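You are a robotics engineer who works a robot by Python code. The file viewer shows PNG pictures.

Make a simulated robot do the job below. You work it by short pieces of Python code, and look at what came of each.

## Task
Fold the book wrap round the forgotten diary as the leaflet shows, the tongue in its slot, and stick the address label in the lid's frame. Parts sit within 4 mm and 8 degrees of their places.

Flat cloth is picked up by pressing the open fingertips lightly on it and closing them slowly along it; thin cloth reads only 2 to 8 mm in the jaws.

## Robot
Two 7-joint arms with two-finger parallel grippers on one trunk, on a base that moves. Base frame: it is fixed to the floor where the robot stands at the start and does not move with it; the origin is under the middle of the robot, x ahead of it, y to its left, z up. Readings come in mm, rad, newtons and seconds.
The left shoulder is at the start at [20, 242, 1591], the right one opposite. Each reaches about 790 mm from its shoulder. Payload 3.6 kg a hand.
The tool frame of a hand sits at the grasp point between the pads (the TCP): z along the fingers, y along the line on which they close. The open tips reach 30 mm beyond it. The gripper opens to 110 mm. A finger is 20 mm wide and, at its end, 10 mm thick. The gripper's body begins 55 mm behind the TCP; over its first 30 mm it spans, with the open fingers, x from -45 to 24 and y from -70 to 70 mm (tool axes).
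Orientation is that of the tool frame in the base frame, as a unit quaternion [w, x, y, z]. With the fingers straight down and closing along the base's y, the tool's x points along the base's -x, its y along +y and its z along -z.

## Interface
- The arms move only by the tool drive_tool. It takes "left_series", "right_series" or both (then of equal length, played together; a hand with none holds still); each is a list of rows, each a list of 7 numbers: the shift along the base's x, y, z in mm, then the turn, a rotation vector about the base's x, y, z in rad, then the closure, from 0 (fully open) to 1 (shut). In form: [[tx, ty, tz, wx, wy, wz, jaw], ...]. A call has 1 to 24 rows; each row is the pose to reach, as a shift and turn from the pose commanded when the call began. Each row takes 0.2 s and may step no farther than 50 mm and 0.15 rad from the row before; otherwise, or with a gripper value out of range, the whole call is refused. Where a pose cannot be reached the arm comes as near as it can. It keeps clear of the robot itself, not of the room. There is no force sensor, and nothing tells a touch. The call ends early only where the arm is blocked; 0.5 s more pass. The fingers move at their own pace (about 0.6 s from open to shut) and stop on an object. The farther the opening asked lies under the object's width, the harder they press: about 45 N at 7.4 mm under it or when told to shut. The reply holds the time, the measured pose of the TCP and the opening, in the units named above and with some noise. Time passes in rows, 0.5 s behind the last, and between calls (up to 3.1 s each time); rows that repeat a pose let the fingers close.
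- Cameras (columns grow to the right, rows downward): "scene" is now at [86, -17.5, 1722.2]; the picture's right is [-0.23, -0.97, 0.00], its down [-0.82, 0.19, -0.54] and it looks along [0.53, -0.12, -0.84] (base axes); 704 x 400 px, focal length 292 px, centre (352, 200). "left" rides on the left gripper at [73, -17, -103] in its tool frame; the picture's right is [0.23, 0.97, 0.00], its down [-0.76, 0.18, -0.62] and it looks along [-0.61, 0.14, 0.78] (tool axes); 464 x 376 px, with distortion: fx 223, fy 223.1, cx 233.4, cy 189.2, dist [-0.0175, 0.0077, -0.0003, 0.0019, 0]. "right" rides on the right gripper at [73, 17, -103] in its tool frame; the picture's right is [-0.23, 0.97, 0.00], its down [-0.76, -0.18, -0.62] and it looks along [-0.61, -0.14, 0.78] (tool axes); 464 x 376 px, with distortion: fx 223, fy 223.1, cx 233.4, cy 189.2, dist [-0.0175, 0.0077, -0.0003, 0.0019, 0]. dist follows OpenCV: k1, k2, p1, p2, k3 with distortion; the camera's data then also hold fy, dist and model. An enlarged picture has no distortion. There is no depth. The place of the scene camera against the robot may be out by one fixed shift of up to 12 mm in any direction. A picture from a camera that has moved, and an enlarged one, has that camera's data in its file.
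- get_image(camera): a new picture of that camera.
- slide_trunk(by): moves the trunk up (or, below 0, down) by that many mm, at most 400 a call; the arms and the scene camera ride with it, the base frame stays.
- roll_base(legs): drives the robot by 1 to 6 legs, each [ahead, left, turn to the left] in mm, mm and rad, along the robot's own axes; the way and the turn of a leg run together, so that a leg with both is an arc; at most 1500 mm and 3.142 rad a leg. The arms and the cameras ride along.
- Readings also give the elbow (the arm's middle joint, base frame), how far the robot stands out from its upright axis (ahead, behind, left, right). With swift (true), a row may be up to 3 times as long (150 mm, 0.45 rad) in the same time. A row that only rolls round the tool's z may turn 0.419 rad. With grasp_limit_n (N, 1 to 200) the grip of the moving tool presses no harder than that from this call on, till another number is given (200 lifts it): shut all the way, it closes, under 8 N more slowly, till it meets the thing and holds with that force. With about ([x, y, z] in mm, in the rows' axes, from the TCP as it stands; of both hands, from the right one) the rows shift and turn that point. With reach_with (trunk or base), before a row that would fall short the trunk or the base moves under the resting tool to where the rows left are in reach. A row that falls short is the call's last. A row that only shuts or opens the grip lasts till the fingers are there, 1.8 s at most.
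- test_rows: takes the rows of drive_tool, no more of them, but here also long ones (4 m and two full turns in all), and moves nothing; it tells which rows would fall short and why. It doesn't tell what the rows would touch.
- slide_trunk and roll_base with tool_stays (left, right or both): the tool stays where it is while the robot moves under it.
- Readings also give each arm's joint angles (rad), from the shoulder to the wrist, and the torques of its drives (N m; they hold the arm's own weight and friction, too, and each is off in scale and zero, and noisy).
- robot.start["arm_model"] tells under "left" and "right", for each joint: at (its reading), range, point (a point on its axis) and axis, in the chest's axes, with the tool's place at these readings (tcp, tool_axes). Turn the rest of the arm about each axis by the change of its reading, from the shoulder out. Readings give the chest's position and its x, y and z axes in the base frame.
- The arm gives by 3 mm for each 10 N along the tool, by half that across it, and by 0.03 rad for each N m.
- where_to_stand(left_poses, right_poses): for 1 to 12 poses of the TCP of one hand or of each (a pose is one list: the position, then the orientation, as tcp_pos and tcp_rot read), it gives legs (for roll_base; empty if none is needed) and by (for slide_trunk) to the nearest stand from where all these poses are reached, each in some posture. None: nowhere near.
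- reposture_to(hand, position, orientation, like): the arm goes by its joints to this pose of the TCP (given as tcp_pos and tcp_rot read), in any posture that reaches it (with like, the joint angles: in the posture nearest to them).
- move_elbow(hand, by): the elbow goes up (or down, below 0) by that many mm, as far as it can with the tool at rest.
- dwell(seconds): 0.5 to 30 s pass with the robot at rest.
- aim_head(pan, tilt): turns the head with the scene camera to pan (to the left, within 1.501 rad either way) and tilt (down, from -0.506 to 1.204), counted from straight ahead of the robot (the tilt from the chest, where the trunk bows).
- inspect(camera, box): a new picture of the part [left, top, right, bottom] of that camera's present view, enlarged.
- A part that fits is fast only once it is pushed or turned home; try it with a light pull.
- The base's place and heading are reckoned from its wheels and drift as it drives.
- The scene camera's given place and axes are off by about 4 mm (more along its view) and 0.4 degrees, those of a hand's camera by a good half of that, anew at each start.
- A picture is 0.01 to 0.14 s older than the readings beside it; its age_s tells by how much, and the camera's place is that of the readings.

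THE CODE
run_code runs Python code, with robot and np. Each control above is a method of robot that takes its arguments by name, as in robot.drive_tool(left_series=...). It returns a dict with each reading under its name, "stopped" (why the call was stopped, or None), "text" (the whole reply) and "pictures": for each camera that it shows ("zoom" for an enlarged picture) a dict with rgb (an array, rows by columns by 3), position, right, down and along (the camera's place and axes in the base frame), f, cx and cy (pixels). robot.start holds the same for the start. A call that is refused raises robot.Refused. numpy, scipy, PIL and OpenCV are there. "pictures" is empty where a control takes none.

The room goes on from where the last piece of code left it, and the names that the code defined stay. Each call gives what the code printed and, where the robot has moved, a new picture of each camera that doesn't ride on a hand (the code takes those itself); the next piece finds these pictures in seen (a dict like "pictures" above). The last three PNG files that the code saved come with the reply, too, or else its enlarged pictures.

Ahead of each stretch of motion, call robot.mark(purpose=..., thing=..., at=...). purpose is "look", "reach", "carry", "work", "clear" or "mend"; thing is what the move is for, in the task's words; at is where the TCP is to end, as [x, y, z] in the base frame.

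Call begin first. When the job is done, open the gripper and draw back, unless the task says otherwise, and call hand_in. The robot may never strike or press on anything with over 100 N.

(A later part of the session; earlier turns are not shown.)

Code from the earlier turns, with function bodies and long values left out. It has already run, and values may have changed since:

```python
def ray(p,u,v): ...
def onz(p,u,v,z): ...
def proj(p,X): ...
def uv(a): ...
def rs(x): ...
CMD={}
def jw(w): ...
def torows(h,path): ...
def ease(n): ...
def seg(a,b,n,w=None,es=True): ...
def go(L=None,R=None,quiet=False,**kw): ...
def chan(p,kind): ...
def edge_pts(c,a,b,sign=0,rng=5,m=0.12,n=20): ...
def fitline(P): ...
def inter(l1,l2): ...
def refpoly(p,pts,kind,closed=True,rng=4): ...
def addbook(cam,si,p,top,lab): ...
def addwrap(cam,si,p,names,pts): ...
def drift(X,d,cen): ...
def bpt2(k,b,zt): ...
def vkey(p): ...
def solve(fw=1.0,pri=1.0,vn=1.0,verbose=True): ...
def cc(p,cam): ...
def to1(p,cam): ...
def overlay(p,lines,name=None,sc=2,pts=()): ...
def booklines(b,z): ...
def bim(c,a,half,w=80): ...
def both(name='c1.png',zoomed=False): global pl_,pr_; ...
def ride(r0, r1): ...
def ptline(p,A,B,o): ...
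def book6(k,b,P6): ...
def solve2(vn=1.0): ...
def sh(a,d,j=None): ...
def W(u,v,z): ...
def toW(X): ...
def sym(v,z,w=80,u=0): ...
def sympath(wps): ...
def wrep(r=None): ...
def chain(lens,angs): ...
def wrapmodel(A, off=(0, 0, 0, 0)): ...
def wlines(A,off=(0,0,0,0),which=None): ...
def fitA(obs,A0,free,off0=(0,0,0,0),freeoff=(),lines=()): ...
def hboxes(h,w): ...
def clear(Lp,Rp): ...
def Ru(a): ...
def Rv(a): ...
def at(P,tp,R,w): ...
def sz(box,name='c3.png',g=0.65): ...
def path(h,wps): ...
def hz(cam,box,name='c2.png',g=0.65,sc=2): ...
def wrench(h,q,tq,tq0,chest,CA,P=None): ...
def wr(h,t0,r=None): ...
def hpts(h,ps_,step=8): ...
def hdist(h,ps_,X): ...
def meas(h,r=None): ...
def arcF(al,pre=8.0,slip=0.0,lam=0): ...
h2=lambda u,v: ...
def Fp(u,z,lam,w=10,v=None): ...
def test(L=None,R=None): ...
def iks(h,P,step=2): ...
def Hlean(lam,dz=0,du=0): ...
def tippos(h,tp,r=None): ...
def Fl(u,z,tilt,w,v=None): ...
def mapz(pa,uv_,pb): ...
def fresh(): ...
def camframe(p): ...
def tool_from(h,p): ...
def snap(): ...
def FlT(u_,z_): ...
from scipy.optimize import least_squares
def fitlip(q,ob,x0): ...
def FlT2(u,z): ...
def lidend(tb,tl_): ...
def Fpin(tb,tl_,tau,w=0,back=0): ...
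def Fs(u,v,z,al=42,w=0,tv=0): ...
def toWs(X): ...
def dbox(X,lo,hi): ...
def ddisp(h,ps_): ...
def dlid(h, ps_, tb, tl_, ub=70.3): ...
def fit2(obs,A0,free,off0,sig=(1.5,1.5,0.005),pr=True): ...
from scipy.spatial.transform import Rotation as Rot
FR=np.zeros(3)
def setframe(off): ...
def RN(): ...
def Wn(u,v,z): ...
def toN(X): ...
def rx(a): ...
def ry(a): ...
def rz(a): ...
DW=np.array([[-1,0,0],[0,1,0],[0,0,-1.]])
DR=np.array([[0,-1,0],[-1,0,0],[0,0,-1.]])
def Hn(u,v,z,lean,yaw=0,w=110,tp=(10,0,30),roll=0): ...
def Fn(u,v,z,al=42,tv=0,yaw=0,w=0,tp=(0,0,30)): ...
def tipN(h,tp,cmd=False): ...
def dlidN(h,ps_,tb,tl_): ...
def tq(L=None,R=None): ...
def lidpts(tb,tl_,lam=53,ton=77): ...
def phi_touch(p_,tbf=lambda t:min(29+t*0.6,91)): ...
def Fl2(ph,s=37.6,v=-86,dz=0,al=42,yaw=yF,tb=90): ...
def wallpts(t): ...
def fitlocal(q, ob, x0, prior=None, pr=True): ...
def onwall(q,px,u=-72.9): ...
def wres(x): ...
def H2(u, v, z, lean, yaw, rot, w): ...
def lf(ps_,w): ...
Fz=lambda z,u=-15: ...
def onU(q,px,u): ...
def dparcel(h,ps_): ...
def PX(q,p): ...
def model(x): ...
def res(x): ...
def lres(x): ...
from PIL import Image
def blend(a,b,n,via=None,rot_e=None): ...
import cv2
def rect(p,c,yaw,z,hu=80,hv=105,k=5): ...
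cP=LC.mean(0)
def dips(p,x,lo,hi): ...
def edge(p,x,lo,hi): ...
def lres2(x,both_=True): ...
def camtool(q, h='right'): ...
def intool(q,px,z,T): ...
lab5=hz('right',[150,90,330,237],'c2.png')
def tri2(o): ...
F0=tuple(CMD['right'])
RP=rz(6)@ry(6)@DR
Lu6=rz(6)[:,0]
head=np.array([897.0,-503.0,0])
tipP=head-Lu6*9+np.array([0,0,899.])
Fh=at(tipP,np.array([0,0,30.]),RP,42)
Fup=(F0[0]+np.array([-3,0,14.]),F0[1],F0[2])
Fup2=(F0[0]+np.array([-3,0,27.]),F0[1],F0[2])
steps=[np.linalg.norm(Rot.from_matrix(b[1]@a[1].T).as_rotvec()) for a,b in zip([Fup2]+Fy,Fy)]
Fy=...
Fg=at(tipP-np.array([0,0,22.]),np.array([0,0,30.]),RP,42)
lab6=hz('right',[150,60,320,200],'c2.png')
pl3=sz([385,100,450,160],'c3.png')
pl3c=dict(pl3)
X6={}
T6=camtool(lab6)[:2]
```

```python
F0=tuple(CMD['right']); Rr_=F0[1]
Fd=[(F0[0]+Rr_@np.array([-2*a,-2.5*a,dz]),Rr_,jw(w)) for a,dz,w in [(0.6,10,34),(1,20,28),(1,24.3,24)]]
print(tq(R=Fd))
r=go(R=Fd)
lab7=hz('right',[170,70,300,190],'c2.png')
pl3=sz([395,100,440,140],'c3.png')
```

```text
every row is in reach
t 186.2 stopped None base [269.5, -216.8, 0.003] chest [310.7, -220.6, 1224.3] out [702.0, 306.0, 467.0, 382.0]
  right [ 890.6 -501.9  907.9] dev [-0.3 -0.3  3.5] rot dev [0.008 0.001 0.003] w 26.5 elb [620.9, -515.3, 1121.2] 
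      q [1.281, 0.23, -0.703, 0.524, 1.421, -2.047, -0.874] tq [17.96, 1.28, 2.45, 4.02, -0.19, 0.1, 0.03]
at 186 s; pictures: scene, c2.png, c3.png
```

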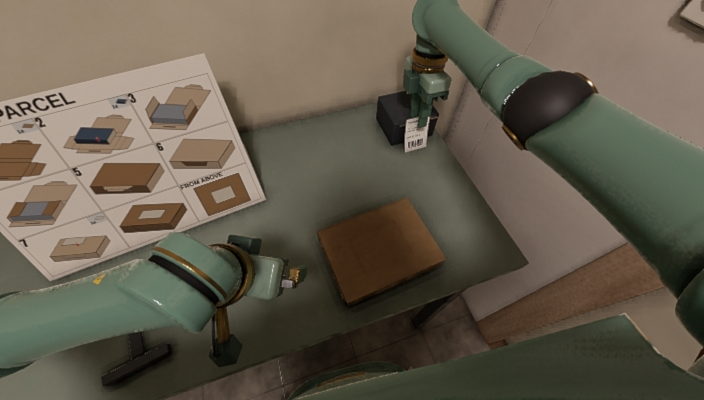

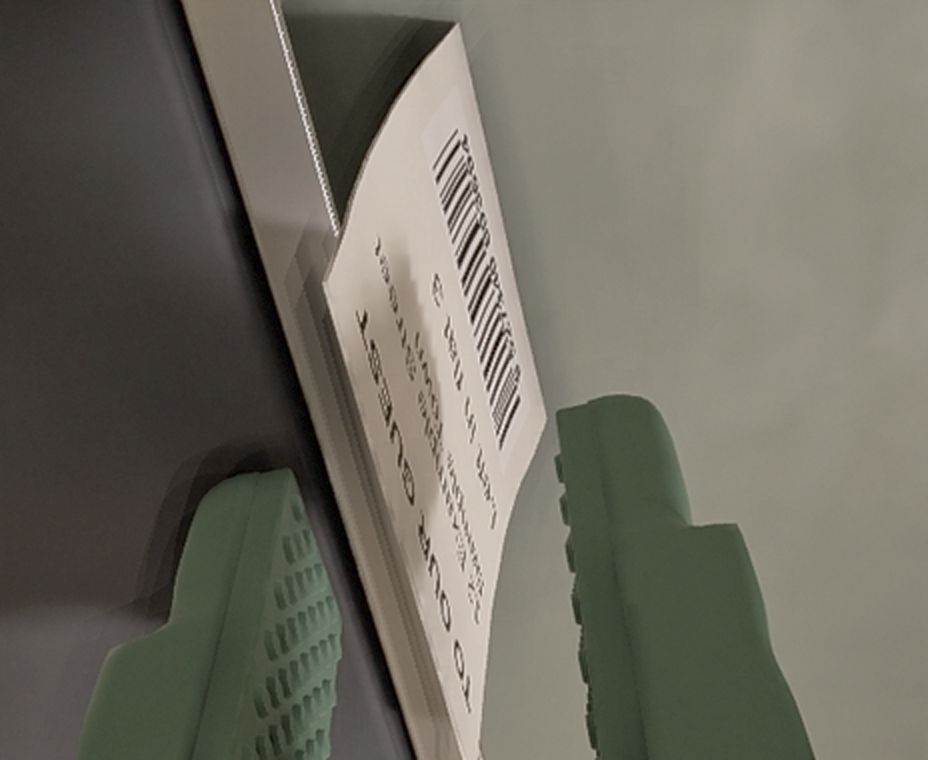

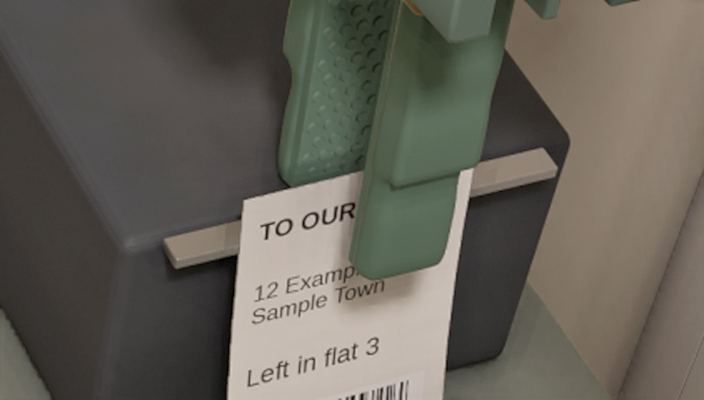

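```python
F0=tuple(CMD['right']); Rr_=F0[1]
Fg=(F0[0]+Rr_@np.array([0,0,2.2]),Rr_,jw(16)); Fg2=(Fg[0],Rr_,1.0)
r=go(R=[Fg,Fg2],grasp_limit_n=25)
lab7=hz('right',[170,70,300,190],'c2.png')
pl3=sz([385,100,450,160],'c3.png')
```

```text
t 187.5 stopped None base [269.6, -216.8, 0.003] chest [310.9, -220.7, 1224.2] out [701.0, 306.0, 467.0, 381.0]
  right [ 891.2 -501.7  906.3] dev [ 0.5 -0.   4.1] rot dev [ 0.    -0.006  0.004] w 0.3 elb [624.5, -517.7, 1117.2] 
      q [1.271, 0.237, -0.705, 0.548, 1.419, -2.049, -0.86] tq [16.52, 0.69, 2.42, 3.3, -0.08, 0.05, -0.01]
at 188 s; pictures: scene, c2.png, c3.png
```

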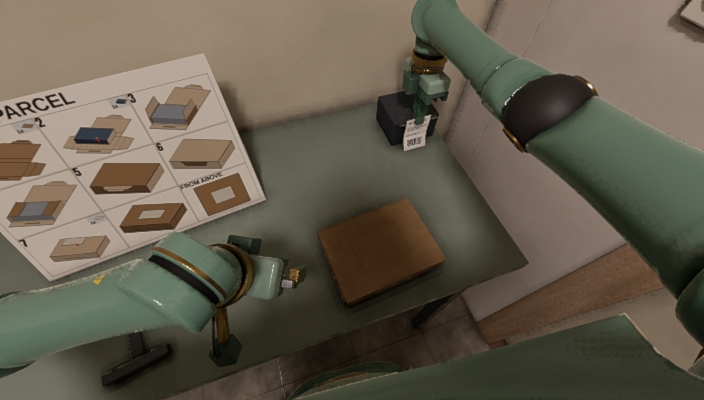

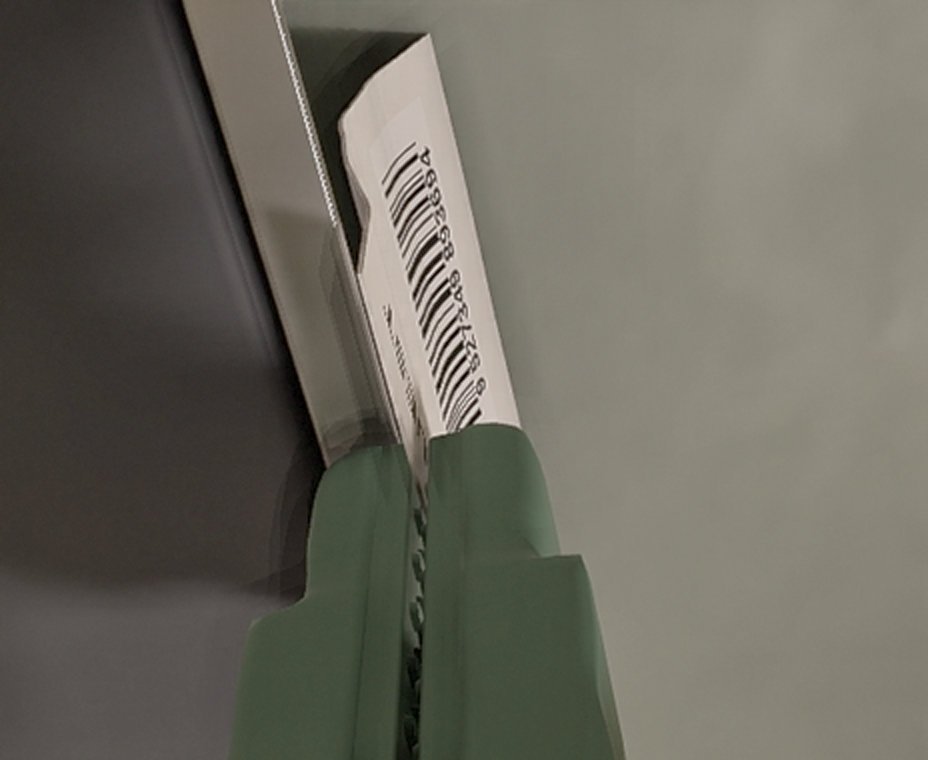

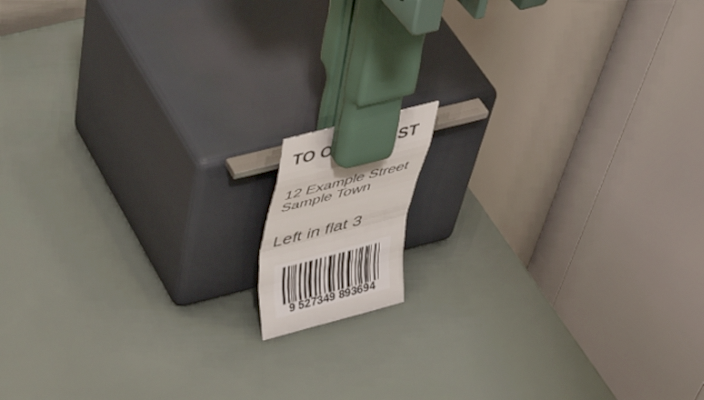

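```python
F0=tuple(CMD['right']); Rr_=F0[1]
robot.mark(purpose='carry',thing='address label',at=[630.,-395.,870.])
Fl_=[(F0[0]+np.array([-2,0,8.]),Rr_,1.0),(F0[0]+np.array([-10,0,24.]),Rr_,1.0),(F0[0]+np.array([-28,2,42.]),Rr_,1.0)]
r=go(R=Fl_)
lab7=hz('right',[150,50,320,200],'c2.png')
pl3=sz([385,85,460,160],'c3.png')
```

```text
t 188.6 stopped None base [269.6, -216.8, 0.003] chest [312.6, -220.5, 1223.5] out [669.0, 306.0, 467.0, 409.0]
  right [ 863.5 -499.7  943.7] dev [ 0.8 -0.  -0.5] rot dev [ 0.    -0.008  0.004] w 0.5 elb [601.6, -558.1, 1089.0] 
      q [1.159, 0.361, -0.641, 0.97, 1.676, -2.41, -0.483] tq [17.4, 1.82, 4.16, 4.22, 0.02, -0.15, 0.01]
at 189 s; pictures: scene, c2.png, c3.png
```

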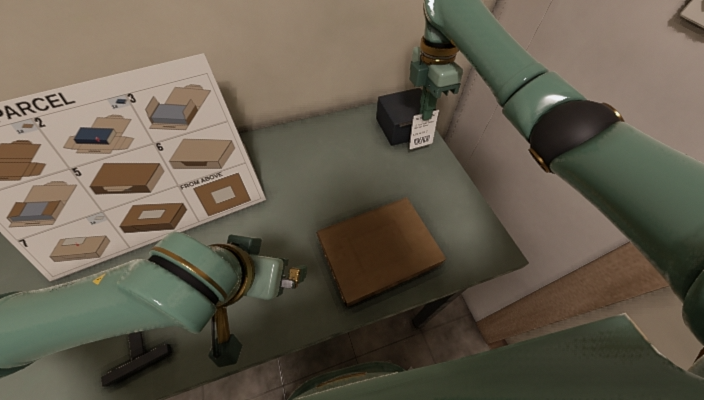

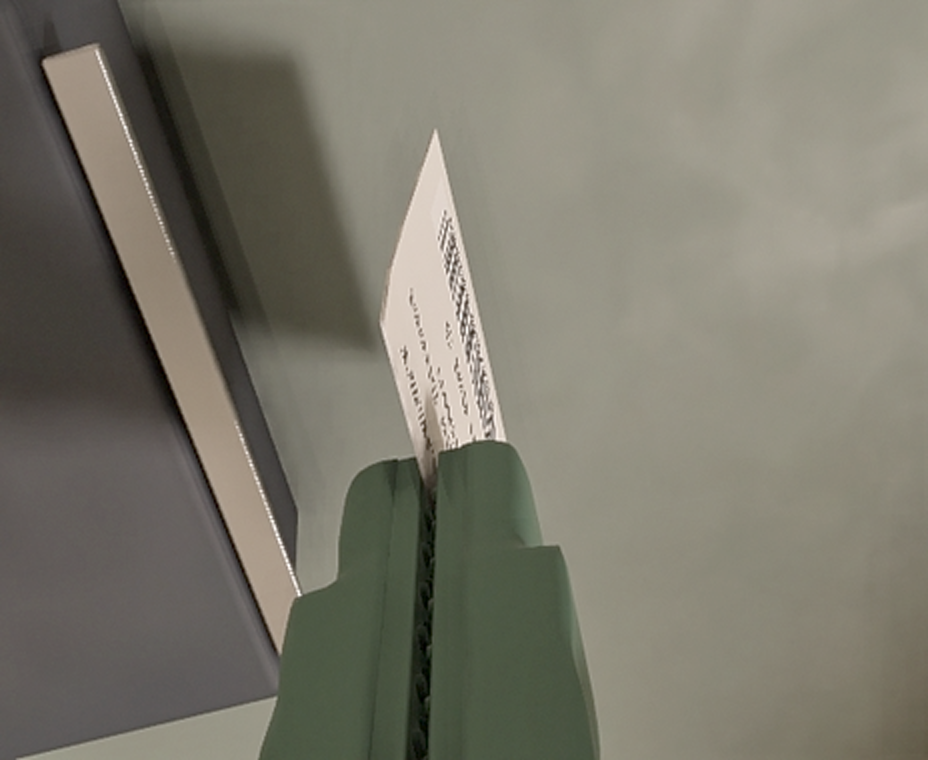

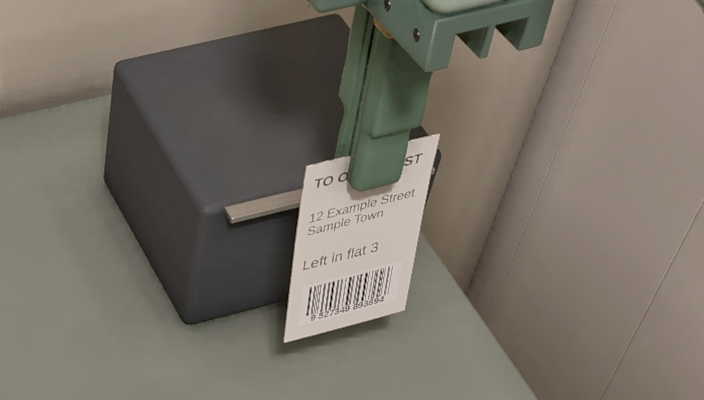

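```python
T7=camtool(lab7)[:2]
pl3c=dict(pl3); pl3c['position']=np.array(pl3['position'])+np.array([1.2,3.0,0])
def onplane(q,px,P0,n):
    d=np.array(ray(q,*px)); d=d if d.ndim==1 else d[1]; o=np.array(q['position']); return o+d*((P0-o)@n)/(d@n)
for k,o in {'FR':[(lab7,h2(381,323)),(pl3c,(440,134))],'NR':[(lab7,h2(436,128)),(pl3c,(405,311))]}.items():
    X,e=tri2(o); print(k,(T7[1].T@(X-T7[0])).round(1),e)
for k,px in {'FL':(305,165),'FR':(440,134),'NL':(285,343),'NR':(405,311)}.items():
    print(k,(T7[1].T@(onplane(pl3c,px,T7[0]+T7[1]@np.array([0,-0.9,0]),T7[1][:,1])-T7[0])).round(1))
print('tip',[(T7[1].T@(onplane(pl3c,px,T7[0]+T7[1]@np.array([0,7,0]),T7[1][:,1])-T7[0])).round(1) for px in ((352,189),(399,182))])
yawP=np.radians(10.5); cL=cP[:2]+np.array([np.cos(yawP),np.sin(yawP)])*0.7+np.array([1.0,1.5])
FR[:]=[cL[0],cL[1],yawP]
def Fg_(u,v,z,gam,yaw=0,w=0,roll=0): return at(Wn(u,v,z),np.array([0,0,30.]),RN()@rz(yaw)@ry(roll)@rx(90-gam)@DW,w)
Fhov=Fg_(0,-22,915,33); F0=tuple(CMD['right'])
Fc=blend(F0,Fhov,16,via=np.array([740,-480,985.]))
def labpts(p_): return np.array([p_[0]+p_[1]@np.array([x,0,z]) for x in (-30,0,30) for z in np.linspace(19,111,8)])
print([round(dbox(toN(labpts(p_)),(-76,-101,790),(76,101,842.4))) for p_ in Fc]); print([round(labpts(p_)[:,2].min()) for p_ in Fc])
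print(max(np.linalg.norm(Rot.from_matrix(b[1]@a[1].T).as_rotvec()) for a,b in zip([F0]+Fc,Fc)))
Fend=Fg_(0,-33,853,25)
print(tq(R=Fc+[Fend])); iks('right',Fc+[Fend],4); clear([CMD['left']],Fc); print(hpts('right',Fend)[:,2].min())
```

```text
FR [31.8 -2.  18.3] [1.3, 1.3]
NR [ 32.1   2.9 108. ] [1.3, 1.3]
FL [-31.3  -0.9  15.1]
FR [29.4 -0.9 16.1]
NL [-26.6  -0.9 110.9]
NR [ 33.5  -0.9 110.9]
tip [array([-12.6,   7. ,  26.1]), array([ 9.1,  7. , 28.6])]
[131, 116, 99, 81, 63, 43, 26, 23, 24, 26, 28, 29, 30, 30, 29, 28]
[836, 840, 843, 847, 851, 855, 859, 863, 866, 869, 870, 872, 872, 872, 872, 871]
0.13181483333092056
every row is in reach
0 [ 1.15  0.38 -0.64  1.    1.78 -2.49 -0.35] 0.0 elb [ 599. -561. 1090.] wr [ 879. -501. 1135.]
4 [ 1.12  0.55 -0.76  1.21  2.3  -2.56  0.21] 0.0 elb [ 576. -609. 1090.] wr [ 849. -524. 1137.]
8 [ 0.92  0.74 -0.73  1.52  2.47 -2.24  0.57] 0.0 elb [ 524. -658. 1069.] wr [ 788. -547. 1111.]
12 [ 0.57  0.83 -0.56  1.82  2.35 -1.8   0.75] 0.0 elb [ 452. -681. 1032.] wr [ 707. -548. 1064.]
16 [ 0.26  0.73 -0.45  1.69  2.33 -1.6   0.51] 0.0 elb [ 394. -660.  986.] wr [ 664. -563.  946.]
hand-hand [362, 354, 346, 336, 326, 314, 297, 279, 262, 244, 226, 210, 194, 180, 167, 157]
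825.481007155394
at 189 s; pictures: scene
```

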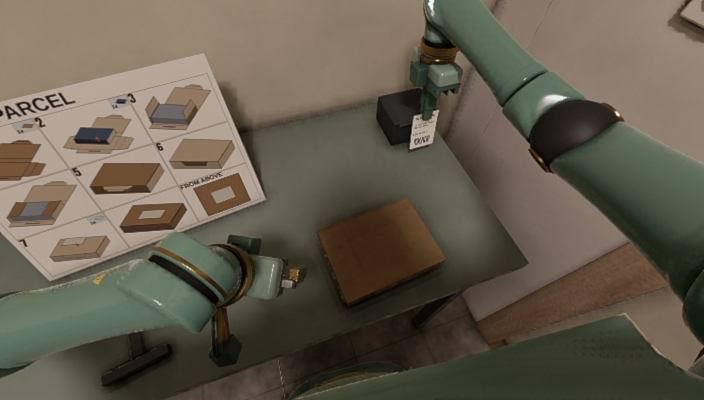

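```python
Fhov=Fg_(0,-18,924,33)
Fc=blend(F0,Fhov,15,via=np.array([740,-480,985.]))
print(tq(R=Fc))
r=go(R=Fc)
ps=sz([310,170,470,305],'c3.png'); both('c1.png')
```

```text
every row is in reach
t 191.9 stopped None base [269.6, -216.8, 0.003] chest [312.2, -220.6, 1223.9] out [448.0, 306.0, 467.0, 558.0]
  right [ 629.1 -376.7  944. ] dev [-0.4  0.7  3.7] rot dev [-0.002 -0.005 -0.006] w 0.5 elb [421.2, -700.7, 1039.7] 
      q [0.447, 0.918, -0.6, 1.991, 2.239, -1.415, 0.78] tq [8.13, 7.33, 6.22, 3.31, 0.73, 0.53, -0.01]
at 192 s; pictures: scene, c3.png, c1.png
```

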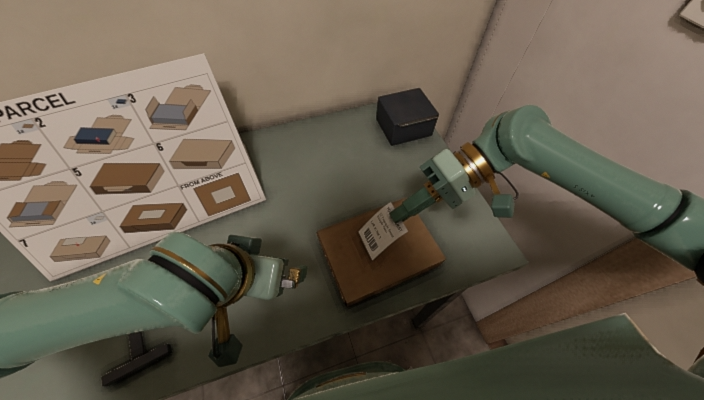

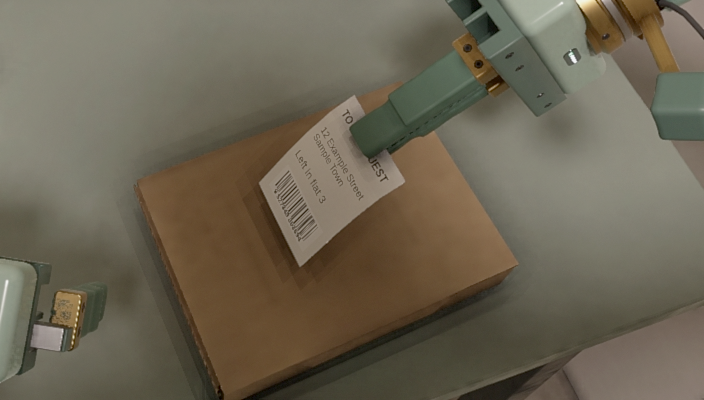

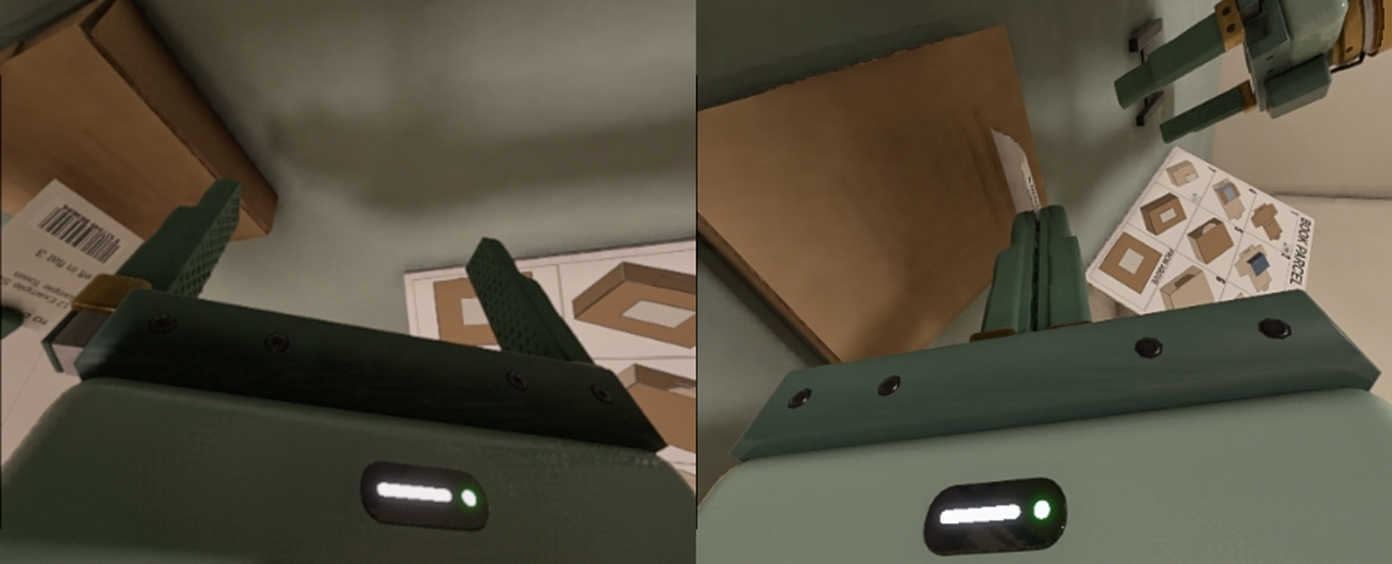

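```python
ps=sz([312,190,452,312],'c3.png')
qr=hz('right',[0,0,280,260],'c2.png',g=0.55)
ql=hz('left',[0,0,220,220],'c1.png',g=0.55)
```

```text
at 192 s; pictures: c3.png, c2.png, c1.png
```

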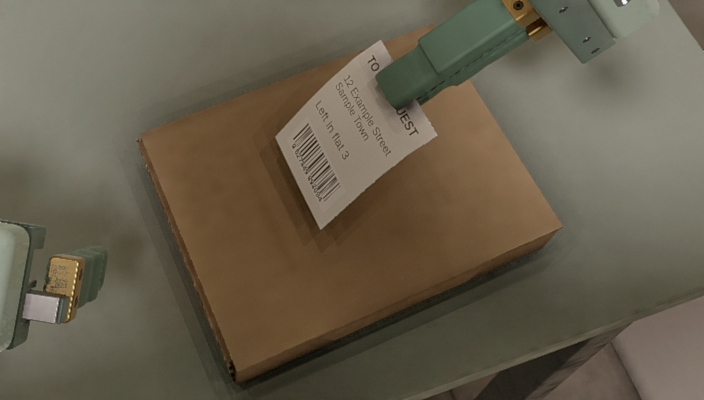

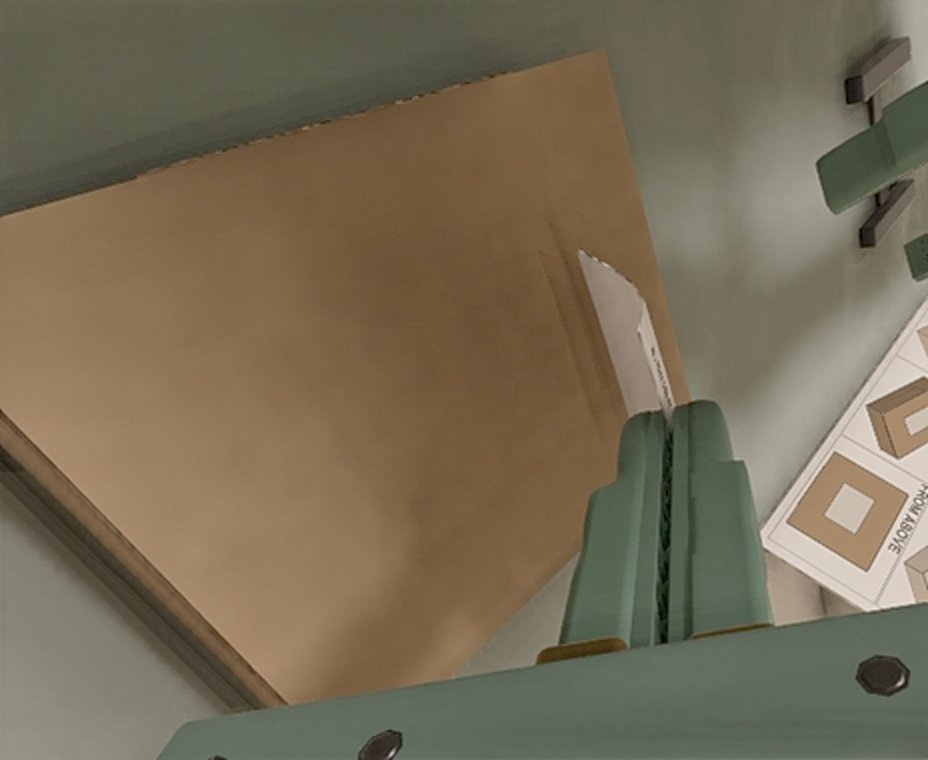

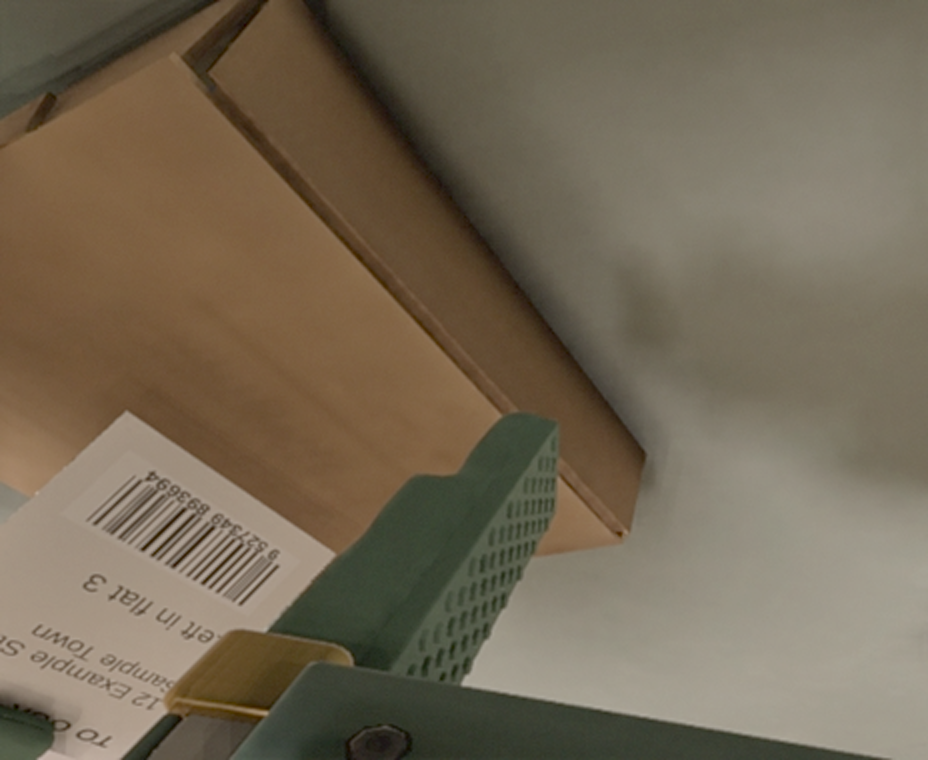

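```python
ZB,ZF=842.2,841.3
LCN={'BL':(74.9,99.6,ZB),'BR':(74.9,-99.6,ZB),'FR':(-74.5,-99.6,ZF),'FL':(-74.5,99.6,ZF)}
def raydir(q,px):
    d=np.array(ray(q,*px)); d=d if d.ndim==1 else d[1]; return d/np.linalg.norm(d)
def moved(q,x):
    c=dict(q); Rq=Rot.from_rotvec(x[3:6]).as_matrix(); c['position']=np.array(q['position'])+x[:3]
    for k in ('right','down','along'): c[k]=Rq@np.array(q[k])
    return c
def register(q,pts,lines=(),sp=4.,sr=0.008,pr=True):
    def res(x):
        c=moved(q,x); o=c['position']; r=[]
        for k,px in pts.items():
            X=Wn(*LCN[k]); d=raydir(c,px); r+=list(np.cross(X-o,d)/0.4)
        for (a,b),px in lines:
            A_,B_=Wn(*LCN[a]),Wn(*LCN[b]); d=raydir(c,px); n=np.cross(B_-A_,d); n/=np.linalg.norm(n); r.append((A_-o)@n/0.4)
        return np.r_[r,x[:3]/sp,x[3:]/sr]
    s=least_squares(res,np.zeros(6),x_scale=[1,1,1,.003,.003,.003])
    if pr: print('reg',s.x[:3].round(1),s.x[3:].round(4),'max res',(np.abs(res(s.x)[:-6]).max()*0.4).round(2))
    return moved(q,s.x),s.x
psR,xS=register(ps,{'BL':(140,136),'BR':(432,26),'FR':(563,228),'FL':(234,364)})
qrR,xR=register(qr,{'FL':h2(604,50)},[(('FL','FR'),h2(0,216)),(('FL','BL'),h2(690,400)),(('FR','BR'),h2(0,411)),(('FR','BR'),h2(285,704)),(('BL','BR'),h2(580,548)),(('BL','BR'),h2(448,678))])
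qlR,xL=register(ql,{'FL':h2(172,55),'BL':h2(622,540)},[(('FL','FR'),h2(0,149))])
for k,o in {'footF':[(psR,(321,229)),(qrR,h2(579,251)),(qlR,h2(127,411))],'headF':[(psR,(437,135)),(qrR,h2(640,332))],'9':[(psR,(294,147)),(qlR,h2(274,556))],'4':[(psR,(320,199)),(qlR,h2(152,476))]}.items():
    X,e=tri2(o); print(k,toN(X).round(1),e)
    if k=='footF': zf=X[2]
    if k=='headF': zh=X[2]
print('footB',toN(onz(psR,276,138,zf)).round(1),'headB',toN(onz(psR,381,40,zh)).round(1))
print(tipN('right',(0,0,30)),tipN('right',(0,0,30),True))
```

```text
reg [-12.8  -3.3   1.1] [ 0.0061 -0.0196  0.0099] max res 2.33
reg [0.1 3.1 2.3] [-0.0044 -0.0062  0.0043] max res 0.35
reg [-1.5  2.7  0.7] [ 0.0016 -0.0033  0.0008] max res 0.14
footF [-30.8  31.9 868.5] [1.0, 0.7, 0.4]
headF [-32.5 -26.5 935.9] [0.8, 0.8]
9 [ 15.4  27.2 877.8] [1.0, 1.0]
4 [-18.2  26.7 876.6] [0.7, 0.7]
footB [ 27.8  31.8 868.5] headB [ 27.1 -26.7 935.9]
[ -0.  -17.3 927.6] [  0. -18. 924.]
at 192 s; pictures: none, as the robot has not moved
```

```python
y0_=np.radians(11.0611594)
def rc2w(c,r_): 
    U=85-r_/5; V=110-c/5; return np.array([cP[0]+U*np.cos(y0_)-V*np.sin(y0_),cP[1]+U*np.sin(y0_)+V*np.cos(y0_),842])
SCW={k:rc2w(*v) for k,v in {'BL':(57,41),'BR':(1052,51),'FR':(1044,797),'FL':(49,786)}.items()}
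def regS(p_,pr=False): return register(p_,{k:tuple(proj(p_,X)) for k,X in SCW.items()},sr=0.004,pr=pr)[0]
print({k:np.round(proj(ps,X),1).tolist() for k,X in SCW.items()})
psR=regS(ps,True)
for k,o in {'footF':[(psR,(321,229)),(qrR,h2(579,251)),(qlR,h2(127,411))],'headF':[(psR,(437,135)),(qrR,h2(640,332))],'9':[(psR,(294,147)),(qlR,h2(274,556))],'4':[(psR,(320,199)),(qlR,h2(152,476))]}.items():
    X,e=tri2(o); print(k,toN(X).round(1),e)
    if k=='footF': zf=X[2]
    if k=='headF': zh=X[2]
print('footB',toN(onz(psR,276,138,zf)).round(1),'headB',toN(onz(psR,381,40,zh)).round(1))
```

```text
{'BL': [139.3, 134.1], 'BR': [432.7, 23.2], 'FR': [563.0, 226.8], 'FL': [237.2, 371.9]}
reg [-0.5  1.   0.5] [ 0.0011 -0.0015  0.0006] max res 0.18
footF [-30.3  32.2 868.6] [0.1, 0.2, 0.2]
headF [-31.1 -25.4 935.2] [0.1, 0.1]
9 [ 15.8  27.5 878.1] [0.5, 0.5]
4 [-17.7  27.3 877. ] [0.0, 0.0]
footB [ 28.4  32.1 868.6] headB [ 28.5 -25.9 935.2]
at 192 s; pictures: none, as the robot has not moved
```

```python
Fd=[Fg_(0.2,-14,915,31),Fg_(0.5,-9.5,905,29),Fg_(0.6,-7.5,899,28)]
print(tq(R=Fd))
r=go(R=Fd)
ps=sz([325,205,435,290],'c3.png')
qr=hz('right',[100,20,280,170],'c2.png',g=0.55)
ql=hz('left',[0,0,220,220],'c1.png',g=0.55)
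print(tipN('right',(0,0,30)))
```

```text
every row is in reach
t 192.9 stopped None base [269.6, -216.8, 0.003] chest [312.4, -220.6, 1223.8] out [450.0, 306.0, 467.0, 545.0]
  right [ 629.8 -370.   915.1] dev [ 1.4 -1.7  2. ] rot dev [-0.006 -0.003 -0.005] w 0.5 elb [414.5, -686.0, 1019.2] 
      q [0.384, 0.852, -0.597, 1.894, 2.267, -1.401, 0.646] tq [7.85, 6.53, 5.71, 4.36, 0.62, 0.49, 0.08]
[  1.8  -9.5 900.8]
at 193 s; pictures: scene, c3.png, c2.png, c1.png
```

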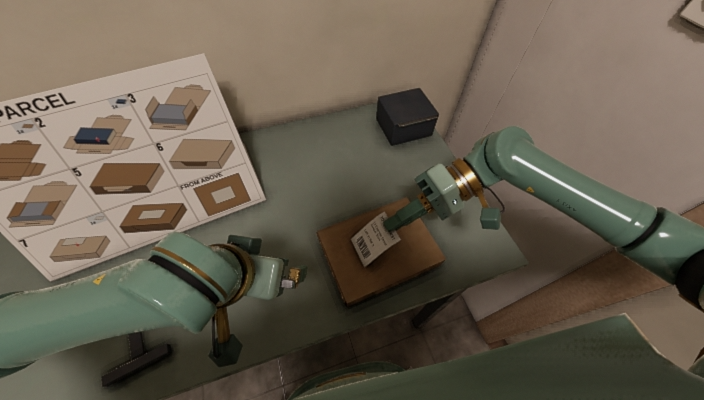

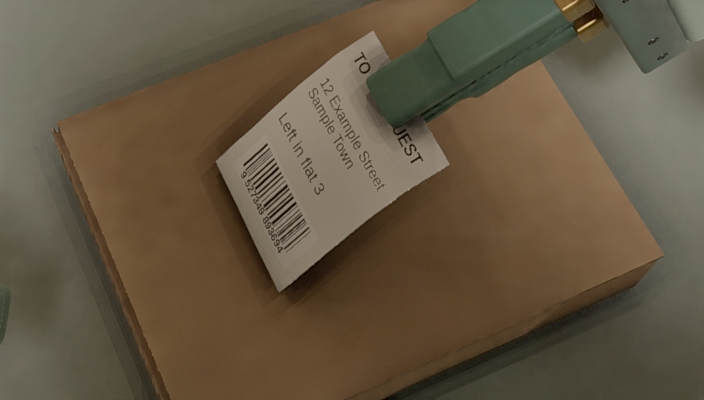

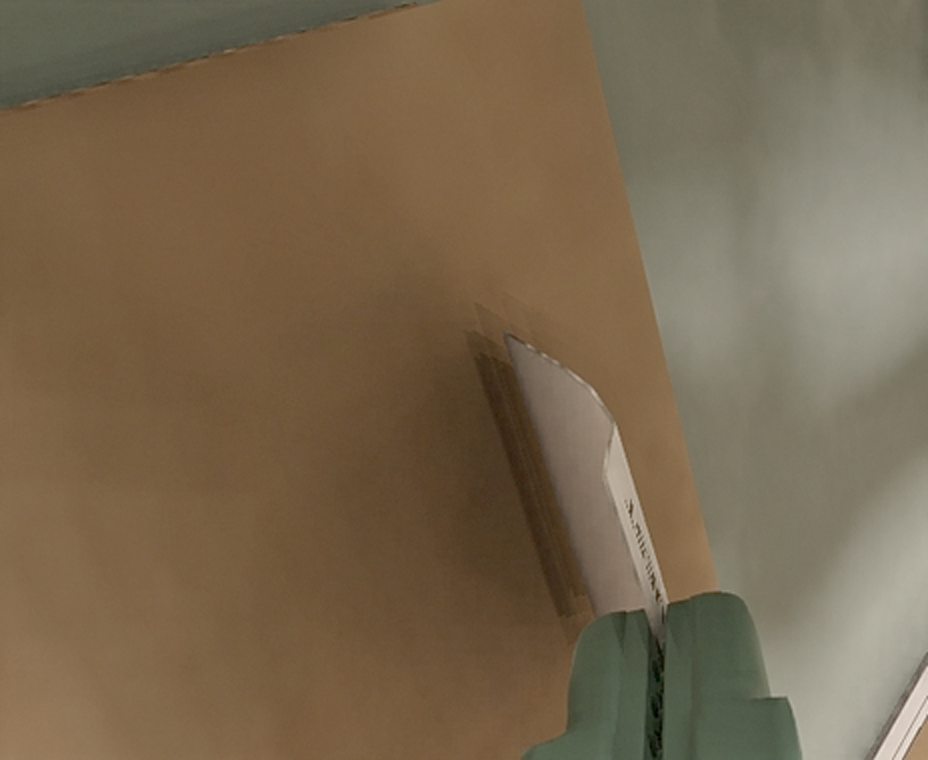

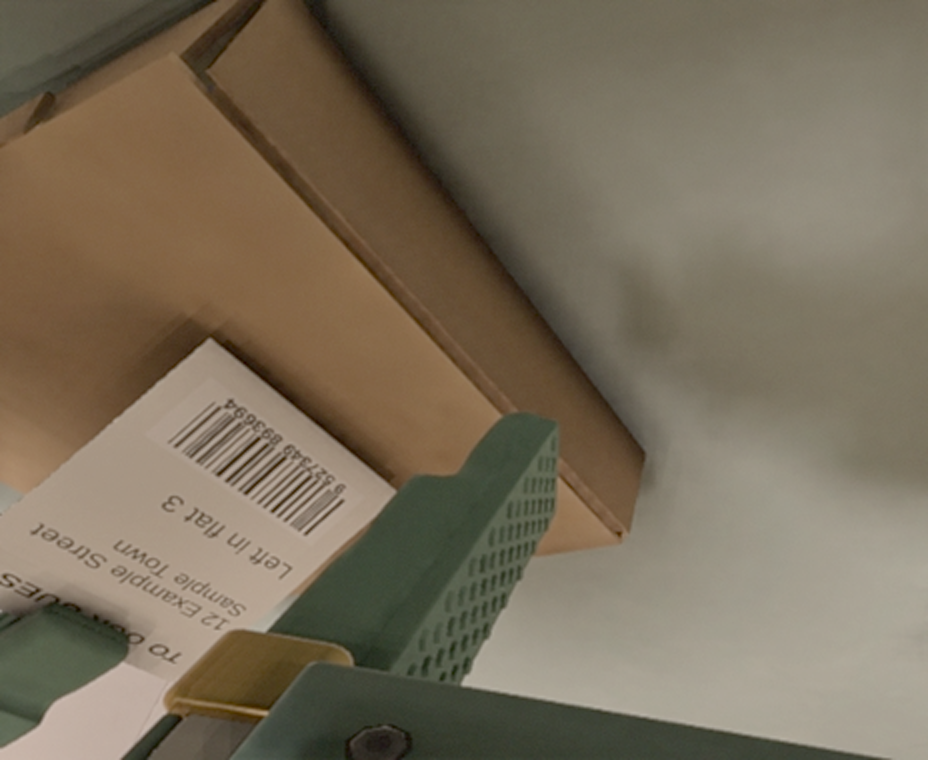

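```python
def regS2(p_):
    # register on the lid corners that show, to take out the small noise of the head's reading
    return regS(p_)
print({k:np.round(proj(ps,X),1).tolist() for k,X in SCW.items()})
psR,_=register(ps,{'BL':(59,122),'FR':(663,255)},sp=2,sr=0.002)
qlR,_=register(ql,{'FL':h2(172,54),'BL':h2(622,540)},[(('FL','FR'),h2(0,148))])
X,e=tri2([(psR,(280,292)),(qlR,h2(210,338))]); print('footF',toN(X).round(1),e)
print('footB',toN(onz(psR,217,162,X[2])).round(1))
qrR,_=register(qr,{},[(('FL','FR'),h2(0,109)),(('FL','FR'),h2(434,1)),(('FL','BL'),h2(582,1)),(('FL','BL'),h2(718,588))],sp=3,sr=0.004)
X2,e=tri2([(psR,(280,292)),(qlR,h2(210,338)),(qrR,h2(505,335))]); print('footF',toN(X2).round(1),e)
Xh,e=tri2([(psR,(449,165)),(qrR,h2(604,477))]); print('headF',toN(Xh).round(1),e,'headB',toN(onz(psR,373,31,Xh[2])).round(1))
```

```text
{'BL': [56.1, 122.4], 'BR': [477.3, -36.9], 'FR': [664.4, 255.4], 'FL': [196.7, 463.9]}
reg [-0.7  2.1  2.7] [ 0.0008 -0.0002  0.0005] max res 0.27
reg [-1.6  2.5  0.7] [ 0.0014 -0.0028  0.0011] max res 0.14
footF [-29.7  46.7 846.7] [0.0, 0.0]
footB [ 30.   47.1 846.7]
reg [1.4 0.6 0.4] [ 0.0006 -0.0018  0.0019] max res 0.17
footF [-28.9  45.9 845.7] [0.7, 0.6, 0.8]
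headF [-29.  -17.6 905.7] [0.3, 0.3] headB [ 31.2 -17.8 905.7]
at 193 s; pictures: none, as the robot has not moved
```

```python
arc=[(-7.2,896,28),(-12.8,891.3,27.5),(-21.5,881.2,27),(-27.7,868.9,26),(-30.5,859.7,25),(-31.5,855.6,25)]
Fd=[Fg_(-0.3,v-0.6,z-1.0,g) for v,z,g in arc]
print(tq(R=Fd),[dparcel('right',p_) for p_ in Fd])
robot.mark(purpose='carry',thing='address label',at=[float(x) for x in Fd[-1][0]])
r=go(R=Fd)
ps=sz([325,205,435,290],'c3.png')
qr=hz('right',[100,20,280,170],'c2.png',g=0.55)
ql=hz('left',[0,0,220,220],'c1.png',g=0.55)
print(tipN('right',(0,0,30)))
```

```text
every row is in reach [np.float64(34.5), np.float64(32.8), np.float64(28.9), np.float64(16.5), np.float64(7.2), np.float64(3.1)]
t 194.5 stopped None base [269.6, -216.8, 0.003] chest [312.3, -220.6, 1223.8] out [450.0, 306.0, 467.0, 535.0]
  right [ 631.3 -392.2  868.2] dev [-0.8  1.1  0.9] rot dev [-0.002  0.001 -0.002] w 0.5 elb [400.9, -674.5, 1004.4] 
      q [0.323, 0.808, -0.578, 1.702, 2.363, -1.464, 0.438] tq [8.82, 6.87, 5.58, 4.14, 0.71, 0.42, 0.11]
[ -0.9 -30.9 855.5]
at 195 s; pictures: scene, c3.png, c2.png, c1.png
```

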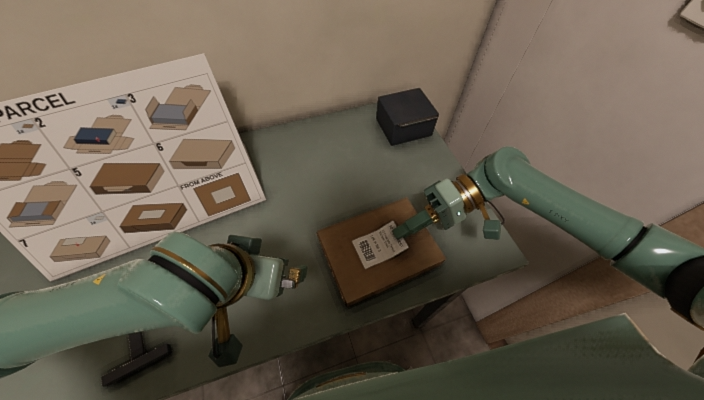

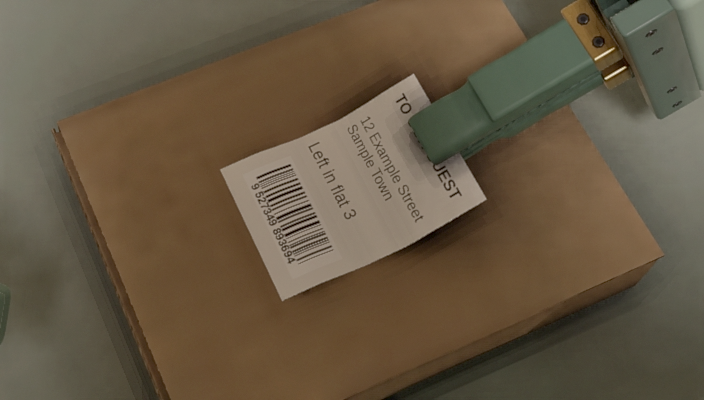

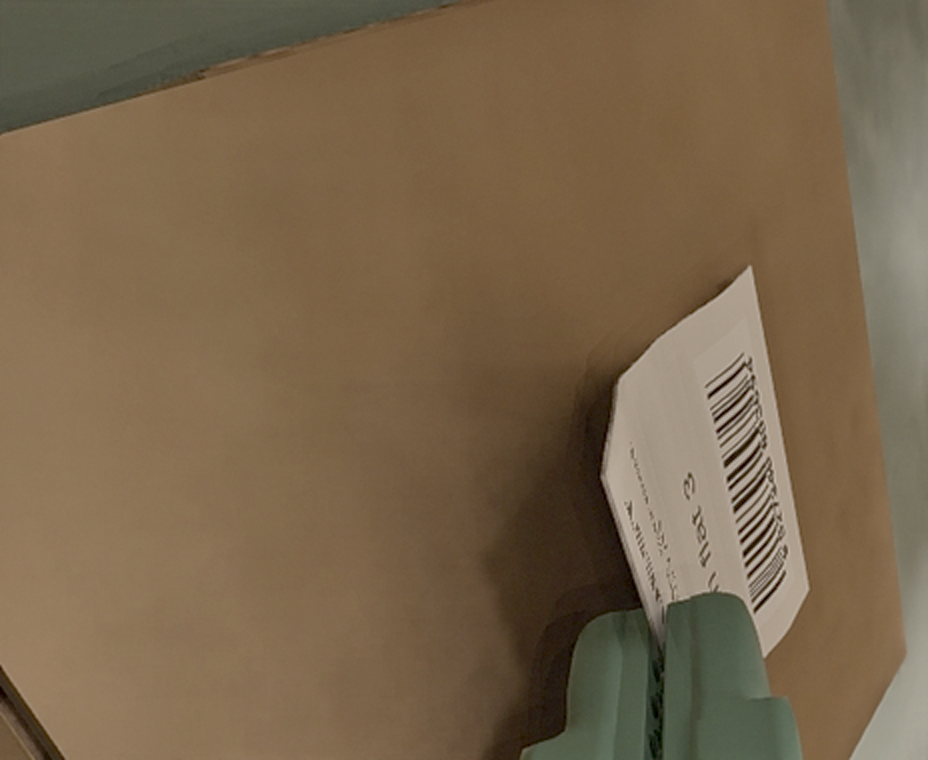

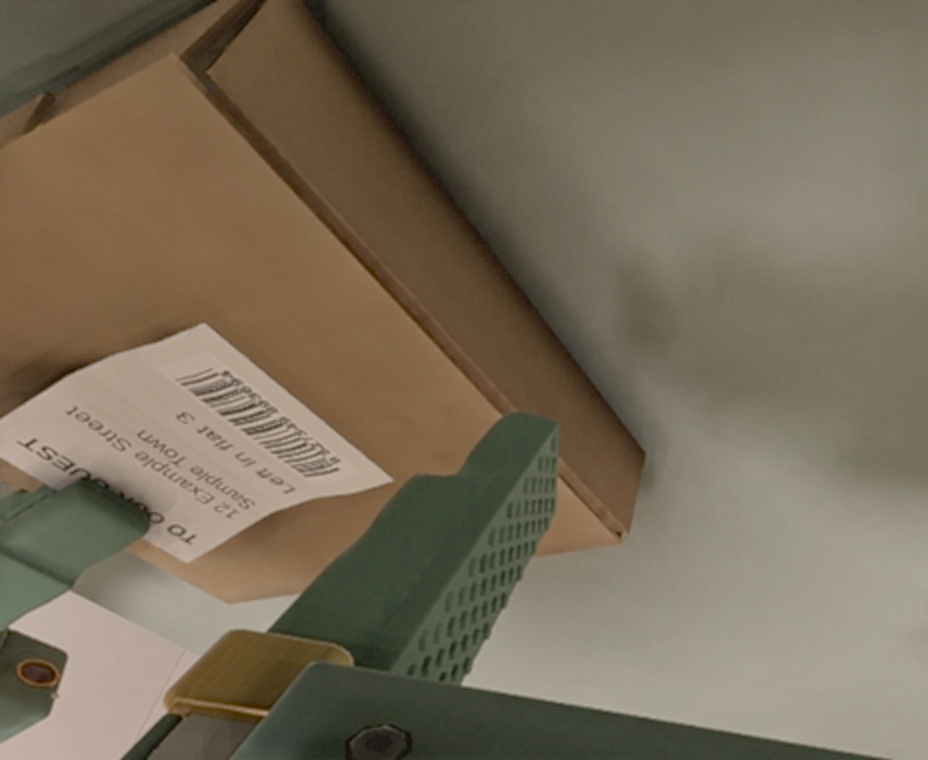

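```python
psR,_=register(ps,{'BL':(59,122),'FR':(663,255)},sp=2,sr=0.002)
qlR,_=register(ql,{'FL':h2(172,54),'BL':h2(622,540),'BR':h2(229,602)},[(('FL','FR'),h2(0,148))])
qrR,_=register(qr,{'BL':h2(907,652)},[(('FL','FR'),h2(0,133)),(('FL','FR'),h2(455,1)),(('FL','BL'),h2(829,1)),(('FR','BR'),h2(2,668)),(('FR','BR'),h2(65,758))],sp=3,sr=0.004)
for k,o in {'footF':[(psR,(282,300)),(qlR,h2(204,323)),(qrR,h2(751,266))],'footB':[(psR,(220,170)),(qlR,h2(393,481)),(qrR,h2(809,589))],'headF':[(psR,(487,199)),(qrR,h2(603,475))],'headB':[(psR,(414,73)),(qlR,h2(189,562))],'3':[(psR,(349,215)),(qlR,h2(186,418)),(qrR,h2(689,485))]}.items():
    X,e=tri2(o); print(k,toN(X).round(1),e)
```

```text
reg [-0.6  2.1  2.7] [ 0.0008 -0.0002  0.0005] max res 0.27
reg [-2.2  1.5  0.7] [ 0.0038 -0.0047  0.005 ] max res 0.14
reg [ 0.2  0.7 -0.4] [ 0.0003 -0.005  -0.001 ] max res 0.41
footF [-31.6  45.8 842.7] [0.7, 0.7, 0.5]
footB [ 28.1  45.9 843.1] [0.8, 1.0, 0.7]
headF [-31.8 -40.5 860. ] [0.0, 0.0]
headB [ 28.1 -39.8 862. ] [0.1, 0.1]
3 [-10.6   6.8 844. ] [0.8, 0.9, 0.6]
at 195 s; pictures: none, as the robot has not moved
```

```python
q=sz([312,190,452,312],'c3.png')
both()
s=robot.get_image(camera='scene')['pictures']['scene']; Image.fromarray(cv2.resize(s['rgb'],None,fx=2,fy=2,interpolation=cv2.INTER_CUBIC)).save('c2.png')
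print(tipN('right',(0,0,30)), tipN('left',(10,0,30)))
```

```text
[ -0.9 -30.9 855.5] [ 13.  205.7 889.3]
at 195 s; pictures: c3.png, c1.png, c2.png
```

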